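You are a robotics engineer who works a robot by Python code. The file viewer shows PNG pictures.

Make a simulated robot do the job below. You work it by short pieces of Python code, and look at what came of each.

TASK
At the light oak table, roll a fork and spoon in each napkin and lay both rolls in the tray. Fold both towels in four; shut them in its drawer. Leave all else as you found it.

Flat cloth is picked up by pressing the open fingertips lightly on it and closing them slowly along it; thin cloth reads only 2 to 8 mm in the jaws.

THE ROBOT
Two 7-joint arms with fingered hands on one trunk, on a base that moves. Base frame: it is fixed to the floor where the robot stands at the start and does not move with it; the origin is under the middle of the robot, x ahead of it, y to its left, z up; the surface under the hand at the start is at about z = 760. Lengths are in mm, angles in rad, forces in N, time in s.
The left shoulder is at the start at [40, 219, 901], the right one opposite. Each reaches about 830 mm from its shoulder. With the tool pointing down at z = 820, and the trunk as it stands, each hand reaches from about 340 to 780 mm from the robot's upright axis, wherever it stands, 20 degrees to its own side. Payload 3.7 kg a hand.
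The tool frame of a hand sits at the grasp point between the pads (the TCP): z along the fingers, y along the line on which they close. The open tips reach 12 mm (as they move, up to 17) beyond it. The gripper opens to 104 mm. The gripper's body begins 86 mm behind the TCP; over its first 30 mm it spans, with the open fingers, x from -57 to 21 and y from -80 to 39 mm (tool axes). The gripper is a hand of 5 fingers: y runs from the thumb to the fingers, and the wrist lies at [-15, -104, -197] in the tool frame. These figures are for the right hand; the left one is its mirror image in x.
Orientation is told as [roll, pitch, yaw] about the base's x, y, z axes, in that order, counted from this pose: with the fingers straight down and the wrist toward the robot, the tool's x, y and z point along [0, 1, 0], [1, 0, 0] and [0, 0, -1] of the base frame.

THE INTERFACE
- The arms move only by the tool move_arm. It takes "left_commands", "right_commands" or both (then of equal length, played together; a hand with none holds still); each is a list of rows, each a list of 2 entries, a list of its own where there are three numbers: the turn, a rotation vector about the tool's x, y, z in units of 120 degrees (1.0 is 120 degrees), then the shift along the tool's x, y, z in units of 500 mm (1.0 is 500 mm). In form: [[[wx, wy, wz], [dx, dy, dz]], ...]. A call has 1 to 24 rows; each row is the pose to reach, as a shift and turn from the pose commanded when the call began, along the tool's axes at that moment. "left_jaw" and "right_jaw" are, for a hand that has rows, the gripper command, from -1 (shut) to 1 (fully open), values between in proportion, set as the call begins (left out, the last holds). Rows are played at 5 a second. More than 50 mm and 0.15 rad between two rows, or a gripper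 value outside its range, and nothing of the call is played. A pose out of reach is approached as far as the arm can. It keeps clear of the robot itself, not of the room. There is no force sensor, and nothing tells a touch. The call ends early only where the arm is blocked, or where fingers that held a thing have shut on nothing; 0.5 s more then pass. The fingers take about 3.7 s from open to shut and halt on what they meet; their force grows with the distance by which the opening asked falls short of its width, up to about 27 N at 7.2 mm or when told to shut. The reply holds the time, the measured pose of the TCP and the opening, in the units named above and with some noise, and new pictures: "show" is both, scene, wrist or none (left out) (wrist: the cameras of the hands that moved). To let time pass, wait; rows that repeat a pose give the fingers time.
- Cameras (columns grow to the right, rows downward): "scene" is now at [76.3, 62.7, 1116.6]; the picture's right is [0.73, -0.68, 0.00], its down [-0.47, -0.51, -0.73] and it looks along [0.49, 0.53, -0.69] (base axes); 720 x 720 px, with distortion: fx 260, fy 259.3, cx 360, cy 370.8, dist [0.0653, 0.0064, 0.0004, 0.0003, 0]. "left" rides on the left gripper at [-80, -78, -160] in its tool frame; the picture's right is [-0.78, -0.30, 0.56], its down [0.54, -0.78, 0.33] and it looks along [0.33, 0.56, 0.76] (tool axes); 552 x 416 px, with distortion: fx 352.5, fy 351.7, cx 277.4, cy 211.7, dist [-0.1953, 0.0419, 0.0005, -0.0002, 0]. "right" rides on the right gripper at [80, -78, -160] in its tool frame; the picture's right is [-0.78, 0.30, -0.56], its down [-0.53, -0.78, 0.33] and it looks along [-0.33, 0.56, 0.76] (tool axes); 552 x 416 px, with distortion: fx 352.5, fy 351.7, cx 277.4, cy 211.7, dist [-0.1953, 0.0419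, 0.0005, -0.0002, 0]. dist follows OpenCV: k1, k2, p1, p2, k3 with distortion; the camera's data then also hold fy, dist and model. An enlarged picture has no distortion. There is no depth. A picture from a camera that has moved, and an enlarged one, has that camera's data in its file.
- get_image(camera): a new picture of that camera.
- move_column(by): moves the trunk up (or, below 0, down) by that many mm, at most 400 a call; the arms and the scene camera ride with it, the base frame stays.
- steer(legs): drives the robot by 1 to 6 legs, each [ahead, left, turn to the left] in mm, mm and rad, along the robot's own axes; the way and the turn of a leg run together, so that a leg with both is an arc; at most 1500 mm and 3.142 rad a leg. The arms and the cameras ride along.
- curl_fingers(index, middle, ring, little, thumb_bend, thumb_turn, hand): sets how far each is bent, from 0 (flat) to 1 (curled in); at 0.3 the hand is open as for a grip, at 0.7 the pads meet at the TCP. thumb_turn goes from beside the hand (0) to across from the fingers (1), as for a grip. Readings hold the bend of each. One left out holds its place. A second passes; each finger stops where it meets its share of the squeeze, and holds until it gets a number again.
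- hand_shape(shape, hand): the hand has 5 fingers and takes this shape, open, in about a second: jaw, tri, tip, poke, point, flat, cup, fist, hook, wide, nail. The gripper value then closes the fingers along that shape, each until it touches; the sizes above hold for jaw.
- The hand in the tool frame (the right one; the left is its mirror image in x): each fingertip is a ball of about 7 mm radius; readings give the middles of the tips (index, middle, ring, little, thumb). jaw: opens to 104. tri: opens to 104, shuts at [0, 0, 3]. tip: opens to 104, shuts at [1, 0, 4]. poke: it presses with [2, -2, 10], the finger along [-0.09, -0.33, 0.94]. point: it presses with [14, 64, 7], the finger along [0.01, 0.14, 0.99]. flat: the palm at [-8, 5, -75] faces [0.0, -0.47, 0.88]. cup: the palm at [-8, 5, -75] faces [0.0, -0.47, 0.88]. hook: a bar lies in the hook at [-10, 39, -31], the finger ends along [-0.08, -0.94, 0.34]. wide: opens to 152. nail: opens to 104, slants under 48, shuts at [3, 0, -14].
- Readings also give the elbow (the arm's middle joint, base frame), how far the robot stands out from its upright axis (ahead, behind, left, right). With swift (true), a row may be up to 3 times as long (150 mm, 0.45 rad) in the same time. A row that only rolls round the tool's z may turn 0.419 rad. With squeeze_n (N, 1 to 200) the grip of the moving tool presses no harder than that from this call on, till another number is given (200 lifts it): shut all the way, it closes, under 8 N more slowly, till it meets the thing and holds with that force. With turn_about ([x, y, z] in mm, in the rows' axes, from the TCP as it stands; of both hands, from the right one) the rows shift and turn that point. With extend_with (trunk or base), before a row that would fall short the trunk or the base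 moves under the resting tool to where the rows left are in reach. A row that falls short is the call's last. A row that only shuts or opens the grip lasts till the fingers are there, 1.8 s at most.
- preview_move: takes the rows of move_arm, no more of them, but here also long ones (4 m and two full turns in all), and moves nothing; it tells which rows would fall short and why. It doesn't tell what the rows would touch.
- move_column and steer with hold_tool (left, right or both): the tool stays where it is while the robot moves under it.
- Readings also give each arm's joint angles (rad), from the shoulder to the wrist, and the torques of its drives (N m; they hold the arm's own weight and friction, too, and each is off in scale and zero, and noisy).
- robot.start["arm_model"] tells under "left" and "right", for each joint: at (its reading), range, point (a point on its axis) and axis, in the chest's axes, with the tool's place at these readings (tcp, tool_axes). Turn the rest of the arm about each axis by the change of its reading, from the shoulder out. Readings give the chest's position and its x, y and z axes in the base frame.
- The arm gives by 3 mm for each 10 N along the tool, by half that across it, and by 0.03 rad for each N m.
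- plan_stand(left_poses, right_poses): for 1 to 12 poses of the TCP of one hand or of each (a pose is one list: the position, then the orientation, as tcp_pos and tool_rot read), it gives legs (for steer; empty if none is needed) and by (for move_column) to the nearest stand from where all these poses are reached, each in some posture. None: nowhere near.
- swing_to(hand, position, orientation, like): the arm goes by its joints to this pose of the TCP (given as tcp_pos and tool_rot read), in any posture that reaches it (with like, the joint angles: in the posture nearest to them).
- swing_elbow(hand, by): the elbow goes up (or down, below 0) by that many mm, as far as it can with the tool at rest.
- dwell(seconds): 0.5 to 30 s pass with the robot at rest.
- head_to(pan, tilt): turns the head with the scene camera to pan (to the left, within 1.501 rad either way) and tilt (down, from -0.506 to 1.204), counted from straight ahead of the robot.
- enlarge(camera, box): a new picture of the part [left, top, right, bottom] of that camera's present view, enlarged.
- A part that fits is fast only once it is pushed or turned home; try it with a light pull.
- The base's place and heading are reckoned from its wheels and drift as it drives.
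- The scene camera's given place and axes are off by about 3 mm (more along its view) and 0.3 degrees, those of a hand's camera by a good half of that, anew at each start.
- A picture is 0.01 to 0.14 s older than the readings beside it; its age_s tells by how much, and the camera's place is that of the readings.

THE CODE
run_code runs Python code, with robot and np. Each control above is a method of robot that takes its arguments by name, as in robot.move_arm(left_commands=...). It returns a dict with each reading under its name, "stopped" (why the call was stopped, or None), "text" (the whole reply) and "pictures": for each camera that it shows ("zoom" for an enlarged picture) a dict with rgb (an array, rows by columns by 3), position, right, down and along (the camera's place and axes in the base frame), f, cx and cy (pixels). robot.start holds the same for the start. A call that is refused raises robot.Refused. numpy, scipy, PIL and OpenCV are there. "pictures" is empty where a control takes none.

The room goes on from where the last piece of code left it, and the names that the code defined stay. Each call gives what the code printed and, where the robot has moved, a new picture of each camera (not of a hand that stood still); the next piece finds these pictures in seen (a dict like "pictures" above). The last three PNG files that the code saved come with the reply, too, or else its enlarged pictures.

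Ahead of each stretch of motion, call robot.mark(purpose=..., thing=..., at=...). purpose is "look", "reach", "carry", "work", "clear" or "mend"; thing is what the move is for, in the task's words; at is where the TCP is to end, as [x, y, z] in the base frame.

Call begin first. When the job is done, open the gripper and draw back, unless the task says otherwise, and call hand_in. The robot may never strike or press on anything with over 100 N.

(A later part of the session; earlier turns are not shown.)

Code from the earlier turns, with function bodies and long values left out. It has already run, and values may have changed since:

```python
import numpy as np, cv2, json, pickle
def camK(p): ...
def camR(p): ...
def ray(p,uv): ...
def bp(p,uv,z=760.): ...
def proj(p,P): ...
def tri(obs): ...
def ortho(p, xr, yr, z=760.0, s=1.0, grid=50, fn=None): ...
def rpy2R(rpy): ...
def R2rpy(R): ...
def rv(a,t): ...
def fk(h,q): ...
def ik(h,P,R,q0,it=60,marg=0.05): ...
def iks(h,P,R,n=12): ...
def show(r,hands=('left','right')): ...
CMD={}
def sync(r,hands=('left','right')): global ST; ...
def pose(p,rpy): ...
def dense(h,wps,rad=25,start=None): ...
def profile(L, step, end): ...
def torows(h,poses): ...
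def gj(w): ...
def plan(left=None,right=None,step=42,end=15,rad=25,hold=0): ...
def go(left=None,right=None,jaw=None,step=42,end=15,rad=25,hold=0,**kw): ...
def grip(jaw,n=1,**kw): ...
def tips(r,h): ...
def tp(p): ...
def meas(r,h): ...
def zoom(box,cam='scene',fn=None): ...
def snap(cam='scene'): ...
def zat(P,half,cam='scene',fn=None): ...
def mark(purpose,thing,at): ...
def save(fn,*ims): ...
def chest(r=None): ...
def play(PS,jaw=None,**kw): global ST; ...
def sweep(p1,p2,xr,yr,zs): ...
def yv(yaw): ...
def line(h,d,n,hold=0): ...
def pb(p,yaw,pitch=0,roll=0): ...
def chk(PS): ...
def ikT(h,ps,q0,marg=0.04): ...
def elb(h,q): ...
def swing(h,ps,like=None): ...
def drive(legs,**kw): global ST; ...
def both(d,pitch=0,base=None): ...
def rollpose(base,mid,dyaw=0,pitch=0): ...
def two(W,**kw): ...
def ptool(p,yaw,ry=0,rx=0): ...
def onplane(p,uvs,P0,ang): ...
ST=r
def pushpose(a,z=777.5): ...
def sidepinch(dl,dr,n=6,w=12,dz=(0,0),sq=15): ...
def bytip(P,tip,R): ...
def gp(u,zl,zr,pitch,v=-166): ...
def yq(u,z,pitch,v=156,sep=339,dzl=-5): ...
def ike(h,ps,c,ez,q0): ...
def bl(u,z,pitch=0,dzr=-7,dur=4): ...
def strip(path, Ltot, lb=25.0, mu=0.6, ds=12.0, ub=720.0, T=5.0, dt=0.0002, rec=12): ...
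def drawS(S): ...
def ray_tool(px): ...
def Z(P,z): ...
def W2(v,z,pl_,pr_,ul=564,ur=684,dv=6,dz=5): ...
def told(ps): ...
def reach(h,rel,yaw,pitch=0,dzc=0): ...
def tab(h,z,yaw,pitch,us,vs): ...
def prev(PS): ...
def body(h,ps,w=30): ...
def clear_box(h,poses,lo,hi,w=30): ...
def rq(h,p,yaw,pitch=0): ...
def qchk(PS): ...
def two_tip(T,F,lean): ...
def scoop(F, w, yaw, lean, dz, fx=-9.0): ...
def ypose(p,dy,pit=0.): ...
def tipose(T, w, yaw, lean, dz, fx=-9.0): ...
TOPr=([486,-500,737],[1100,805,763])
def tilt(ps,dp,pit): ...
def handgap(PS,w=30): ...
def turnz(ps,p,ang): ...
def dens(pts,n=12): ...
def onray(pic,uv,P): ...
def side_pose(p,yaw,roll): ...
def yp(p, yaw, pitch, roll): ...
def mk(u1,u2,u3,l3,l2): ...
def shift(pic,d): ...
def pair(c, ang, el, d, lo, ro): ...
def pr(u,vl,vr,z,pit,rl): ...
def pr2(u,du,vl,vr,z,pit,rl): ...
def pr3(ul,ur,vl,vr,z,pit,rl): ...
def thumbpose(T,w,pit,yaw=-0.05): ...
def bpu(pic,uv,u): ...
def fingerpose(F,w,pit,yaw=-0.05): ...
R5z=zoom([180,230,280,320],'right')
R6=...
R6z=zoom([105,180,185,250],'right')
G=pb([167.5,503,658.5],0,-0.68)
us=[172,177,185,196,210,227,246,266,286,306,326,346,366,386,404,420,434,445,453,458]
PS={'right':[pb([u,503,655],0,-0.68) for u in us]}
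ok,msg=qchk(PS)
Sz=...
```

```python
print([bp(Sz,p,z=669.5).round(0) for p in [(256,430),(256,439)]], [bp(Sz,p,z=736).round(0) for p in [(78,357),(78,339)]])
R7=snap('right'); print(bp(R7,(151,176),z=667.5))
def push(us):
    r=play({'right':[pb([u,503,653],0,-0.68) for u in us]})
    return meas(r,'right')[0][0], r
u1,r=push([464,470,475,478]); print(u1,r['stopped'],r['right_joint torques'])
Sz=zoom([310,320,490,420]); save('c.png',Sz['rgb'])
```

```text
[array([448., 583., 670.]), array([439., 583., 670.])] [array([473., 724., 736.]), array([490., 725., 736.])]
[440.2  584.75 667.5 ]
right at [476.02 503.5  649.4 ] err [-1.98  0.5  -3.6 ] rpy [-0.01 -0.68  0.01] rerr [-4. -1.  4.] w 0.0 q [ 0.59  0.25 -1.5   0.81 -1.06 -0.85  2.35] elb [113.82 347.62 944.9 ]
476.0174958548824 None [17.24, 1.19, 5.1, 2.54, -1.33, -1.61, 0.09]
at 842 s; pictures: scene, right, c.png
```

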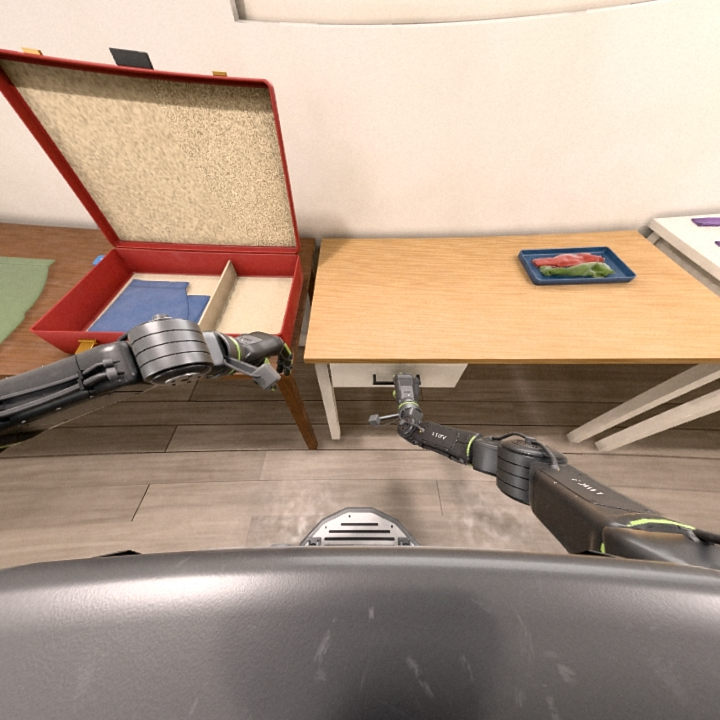

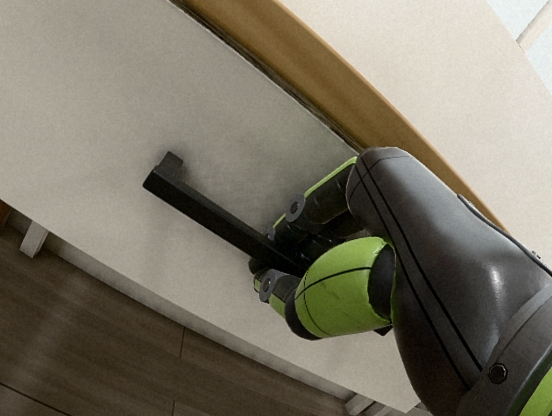

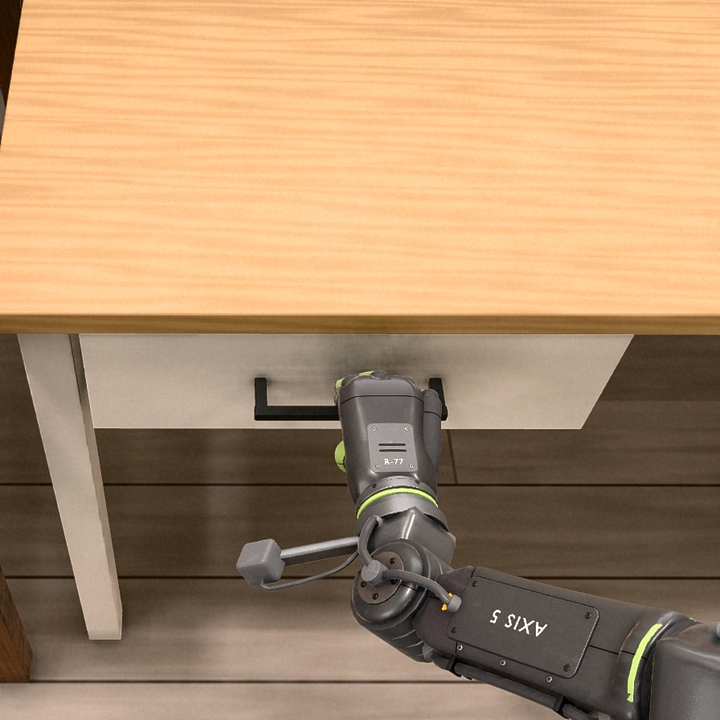

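```python
print([bp(Sz,p,z=669.5).round(1) for p in [(255,406),(255,416)]])
A0=zoom([365,365,405,395])
u2,r=push([480,482]); print(u2,r['stopped'],r['right_joint torques'])
A1=zoom([365,365,405,395])
save('c.png',A0['rgb'],A1['rgb'])
```

```text
[array([471.2, 583. , 669.5]), array([461.4, 583.3, 669.5])]
right at [478.55 503.55 649.4 ] err [-3.45  0.55 -3.6 ] rpy [-0.   -0.68  0.01] rerr [-2. -1.  5.] w 0.0 q [ 0.6   0.24 -1.5   0.79 -1.07 -0.84  2.36] elb [114.91 350.29 945.  ]
478.54885309127167 None [18.43, 1.02, 5.47, 1.86, -1.38, -1.7, 0.09]
at 842 s; pictures: scene, c.png
```

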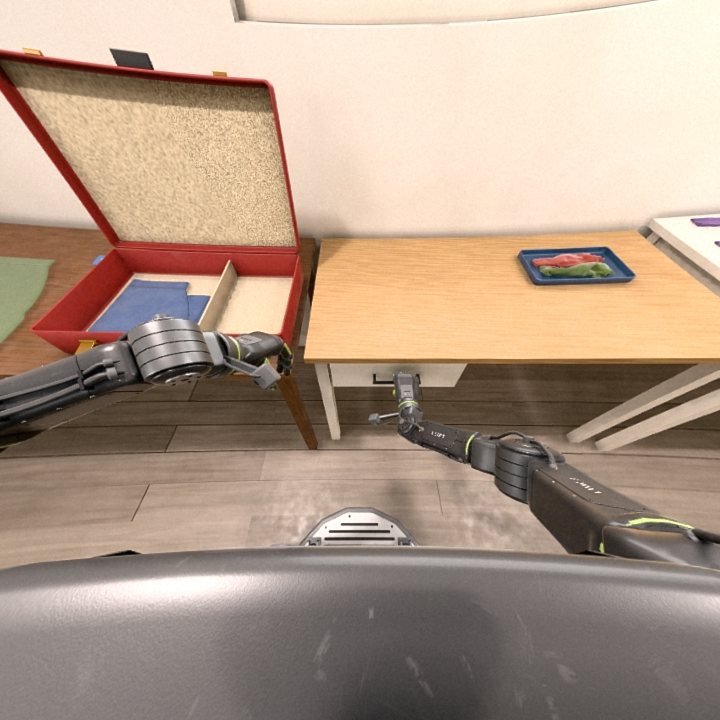

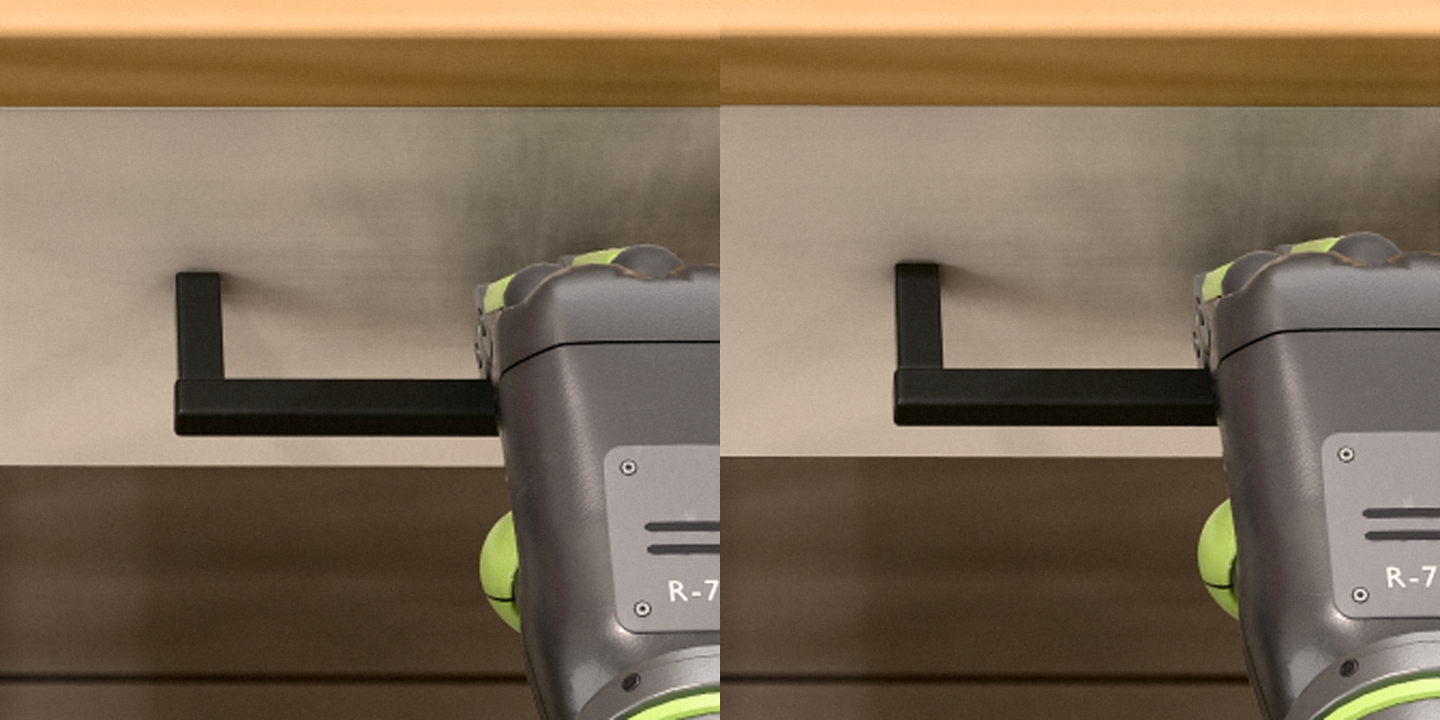

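```python
u3,r=push([484,485.5]); print(u3,r['stopped'],r['right_joint torques'])
A2=zoom([365,365,405,395])
save('c.png',A1['rgb'],A2['rgb'])
```

```text
right at [480.16 503.52 649.5 ] err [-5.34  0.52 -3.5 ] rpy [-0.   -0.68  0.01] rerr [-2.  1.  7.] w 0.0 q [ 0.6   0.24 -1.5   0.78 -1.07 -0.83  2.37] elb [116.27 352.12 944.7 ]
480.1611073081407 None [21.68, 1.66, 6.41, 2.2, -1.4, -2.05, 0.06]
at 843 s; pictures: scene, c.png
```

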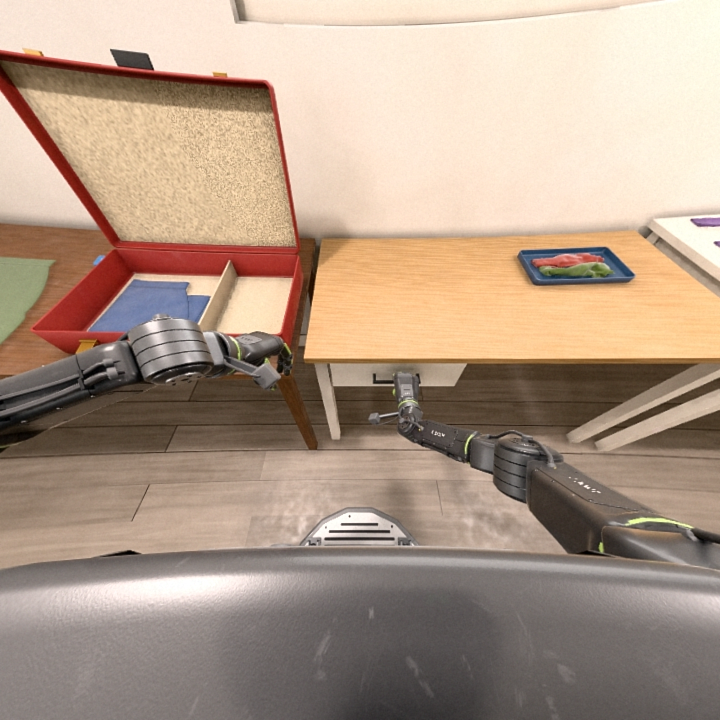

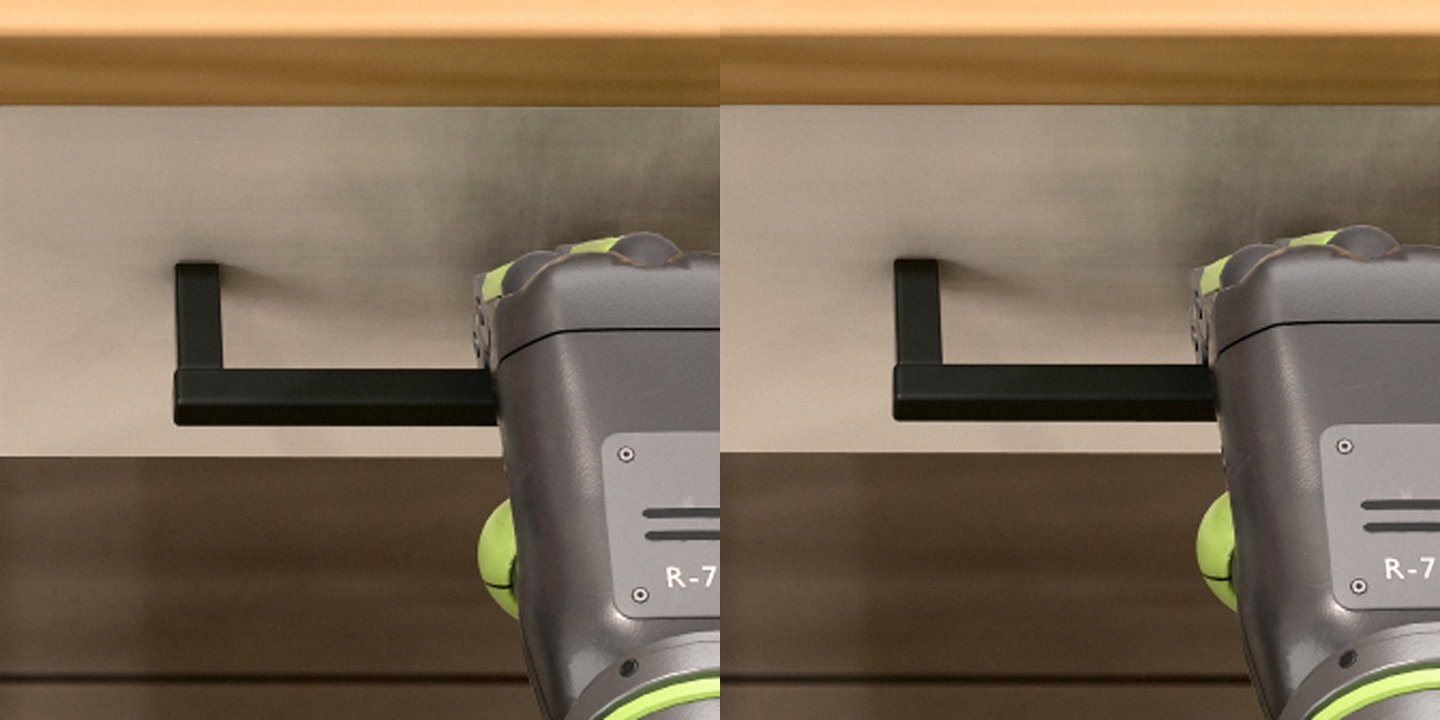

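```python
u4,r=push([487.5]); print(u4,r['stopped'],r['right_joint torques'])
A3=zoom([365,365,405,395])
def edge_row(A):
    g=A['rgb'][:,20:140].astype(float).mean(axis=(1,2)); d=-np.diff(g); i=400+int(np.argmax(d[400:500])); w=d[i-3:i+4].clip(0)
    j=20+int(np.argmax(np.diff(g)[80:130]))+60
    return round(float((np.arange(i-3,i+4)*w).sum()/w.sum()),1), j
print([edge_row(A) for A in (A0,A1,A2,A3)])
```

```text
right at [480.68 503.65 649.2 ] err [-6.82  0.65 -3.8 ] rpy [-0.   -0.68  0.01] rerr [-3.  1.  5.] w 0.0 q [ 0.6   0.23 -1.5   0.78 -1.07 -0.83  2.37] elb [116.53 353.2  945.  ]
480.6841239291759 None [24.03, 1.22, 7.01, 1.76, -1.65, -2.23, 0.17]
[(464.6, 106), (455.5, 105), (451.3, 104), (451.3, 104)]
at 844 s; pictures: scene, 1840_zoom.png
```

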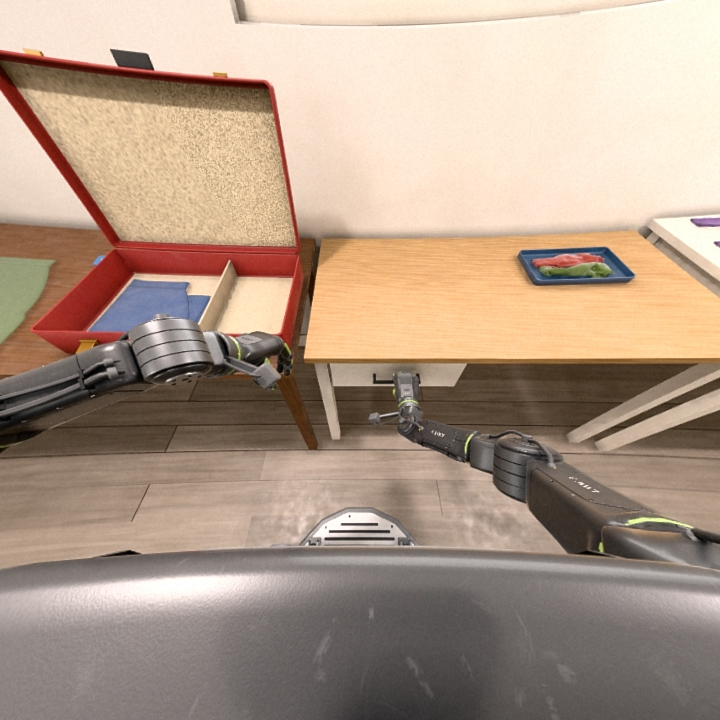

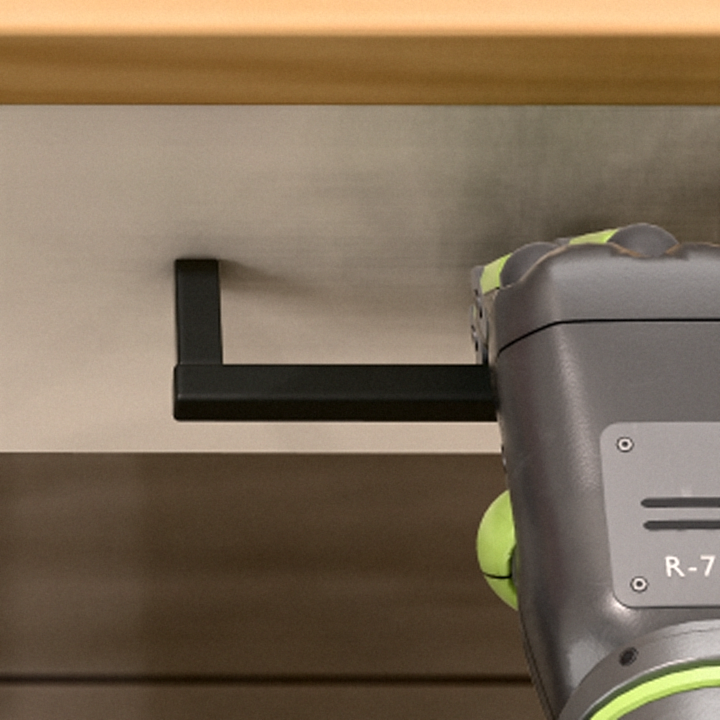

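```python
mark('clear','drawer',[330,490,760])
PS={'right':[pb([u,503,z_],0,-0.68) for u,z_ in [(481,651),(478,653),(475,655),(473,657),(471.5,658.5),(471.5,658.5)]]}
r=play(PS,jaw={'right':28}); print(r['stopped'], r['right_gripper_width'])
if r['right_gripper_width']>22:
    b=CMD['right']
    PS=plan(right=[(b[0]-b[1][:,2]*42,b[1])],step=12,end=10)
    print(clear_box('right',PS['right'],*TOPr,w=30))
    r=play(PS); print(r['stopped'])
    a=CMD['left']
    PS=two([{'left':a,'right':pb([390,497,715],0,-0.68)},{'left':a,'right':pb([330,480,770],0,-0.6)}],step=22,end=8)
    if qchk(PS)[0]:
        r=play(PS,jaw={'left':100,'right':100}); print(r['stopped'])
A4=zoom([365,365,405,395]); print(edge_row(A4))
Sz=zoom([505,225,650,305]); save('a.png',Sz['rgb'])
Sd=zoom([290,320,500,460]); save('b.png',Sd['rgb'])
```

```text
right at [470.31 502.39 657.4 ] err [-1.19 -0.61 -1.1 ] rpy [-0.   -0.68  0.  ] rerr [-2. -2. -0.] w 29.7 q [ 0.58  0.29 -1.48  0.9  -1.04 -0.87  2.29] elb [109.97 336.04 945.1 ]
None 29.7
{'ftip': 34, 'pip': 3, 'knuck': 33, 'curl': 29, 'ttip': 77, 'tbase': 98, 'wrist': 172, 'cam': 149}
right at [445.32 502.78 691.2 ] err [ 0.23 -0.22  0.04] rpy [-0.   -0.68  0.  ] rerr [-2. -1.  2.] w 29.4 q [ 0.57  0.42 -1.48  1.21 -0.93 -0.96  2.11] elb [100.15 295.01 953.1 ]
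None
left at [281.71 789.41 958.2 ] err [ 0.58 -0.89  0.3 ] rpy [-0.01  0.   -0.35] rerr [1. 2. 0.] w 97.4 q [ 0.87  1.02 -0.99  2.41  0.81 -1.38  0.9 ] elb [  80.21 1106.63 1096.  ]
right at [330.31 479.3  769.9 ] err [ 0.31 -0.7  -0.1 ] rpy [ 0.  -0.6 -0. ] rerr [ 4. -2.  1.] w 94.4 q [ 0.47  0.75 -1.49  1.91 -0.78 -1.23  1.82] elb [ 49.97 204.12 985.  ]
None
(453.2, 106)
at 849 s; pictures: scene, right, left, a.png, b.png
```

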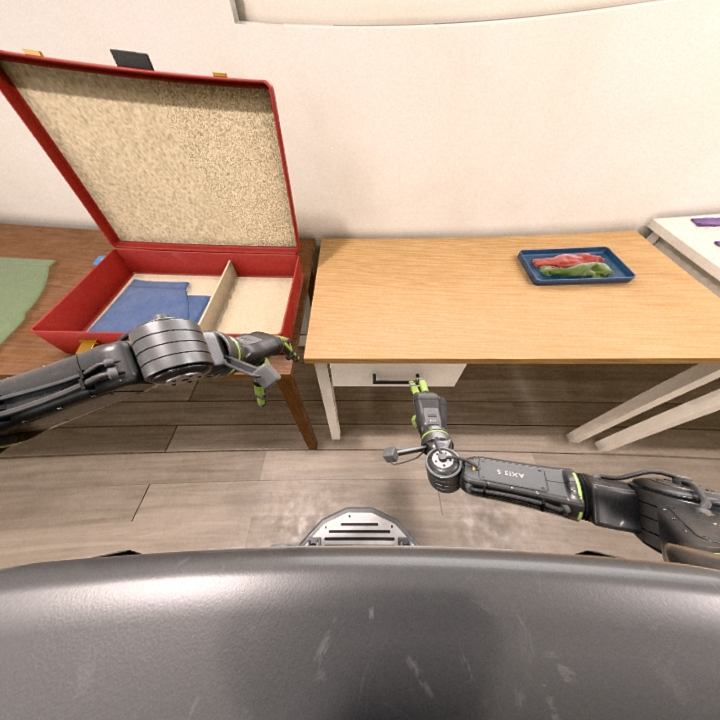

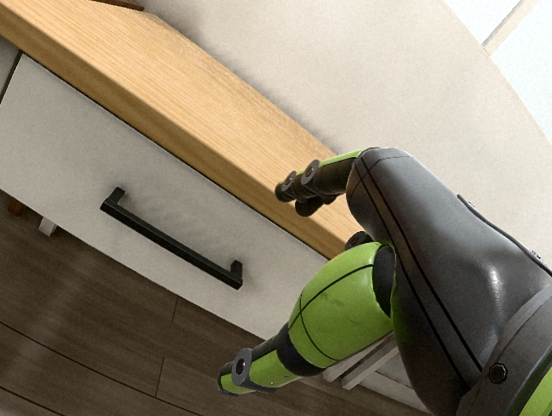

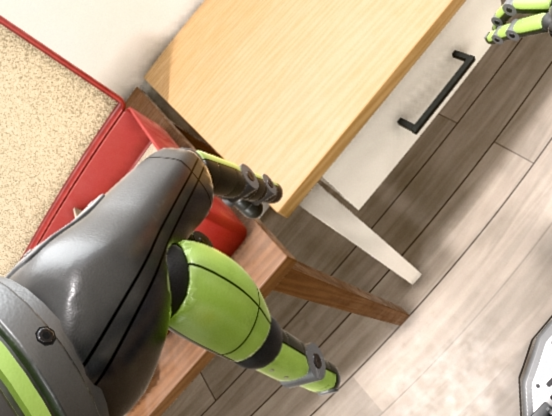

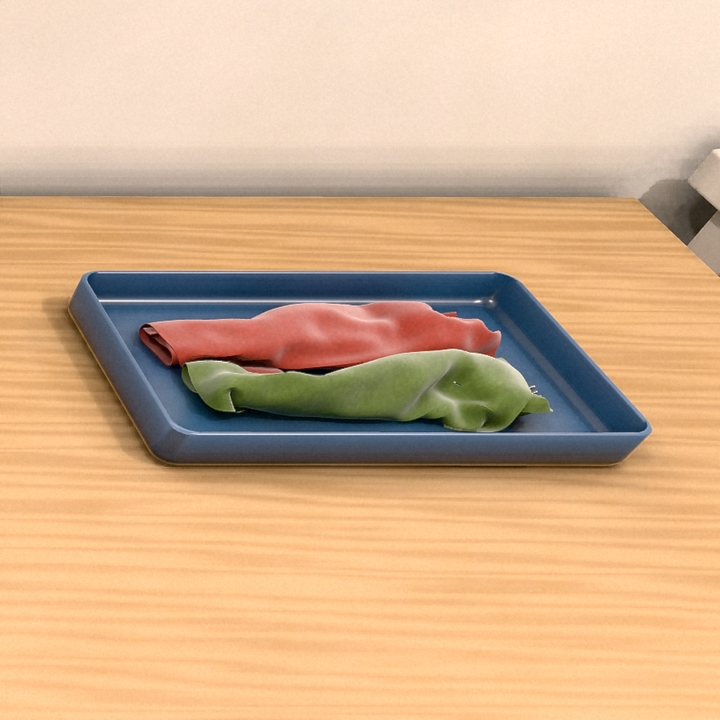

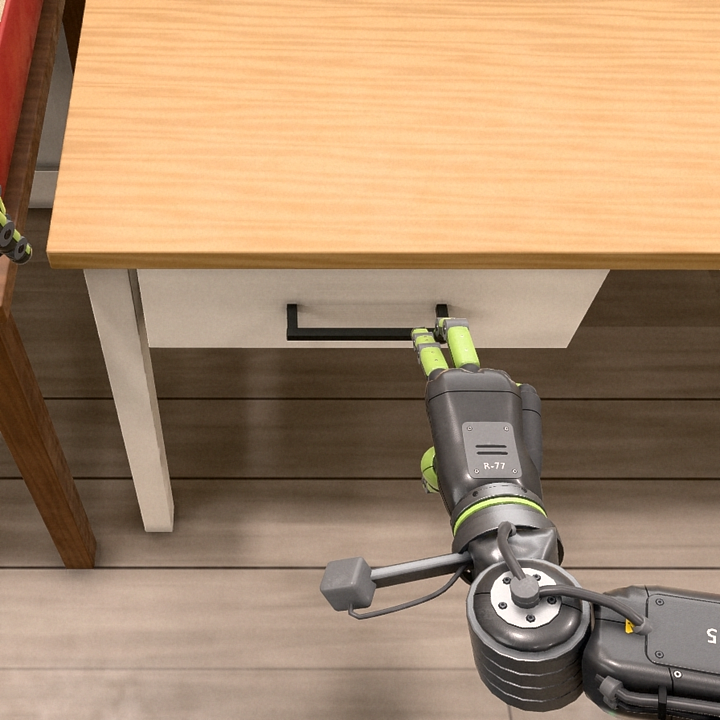

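Request:
hand_in()

```text
Handed in.
```

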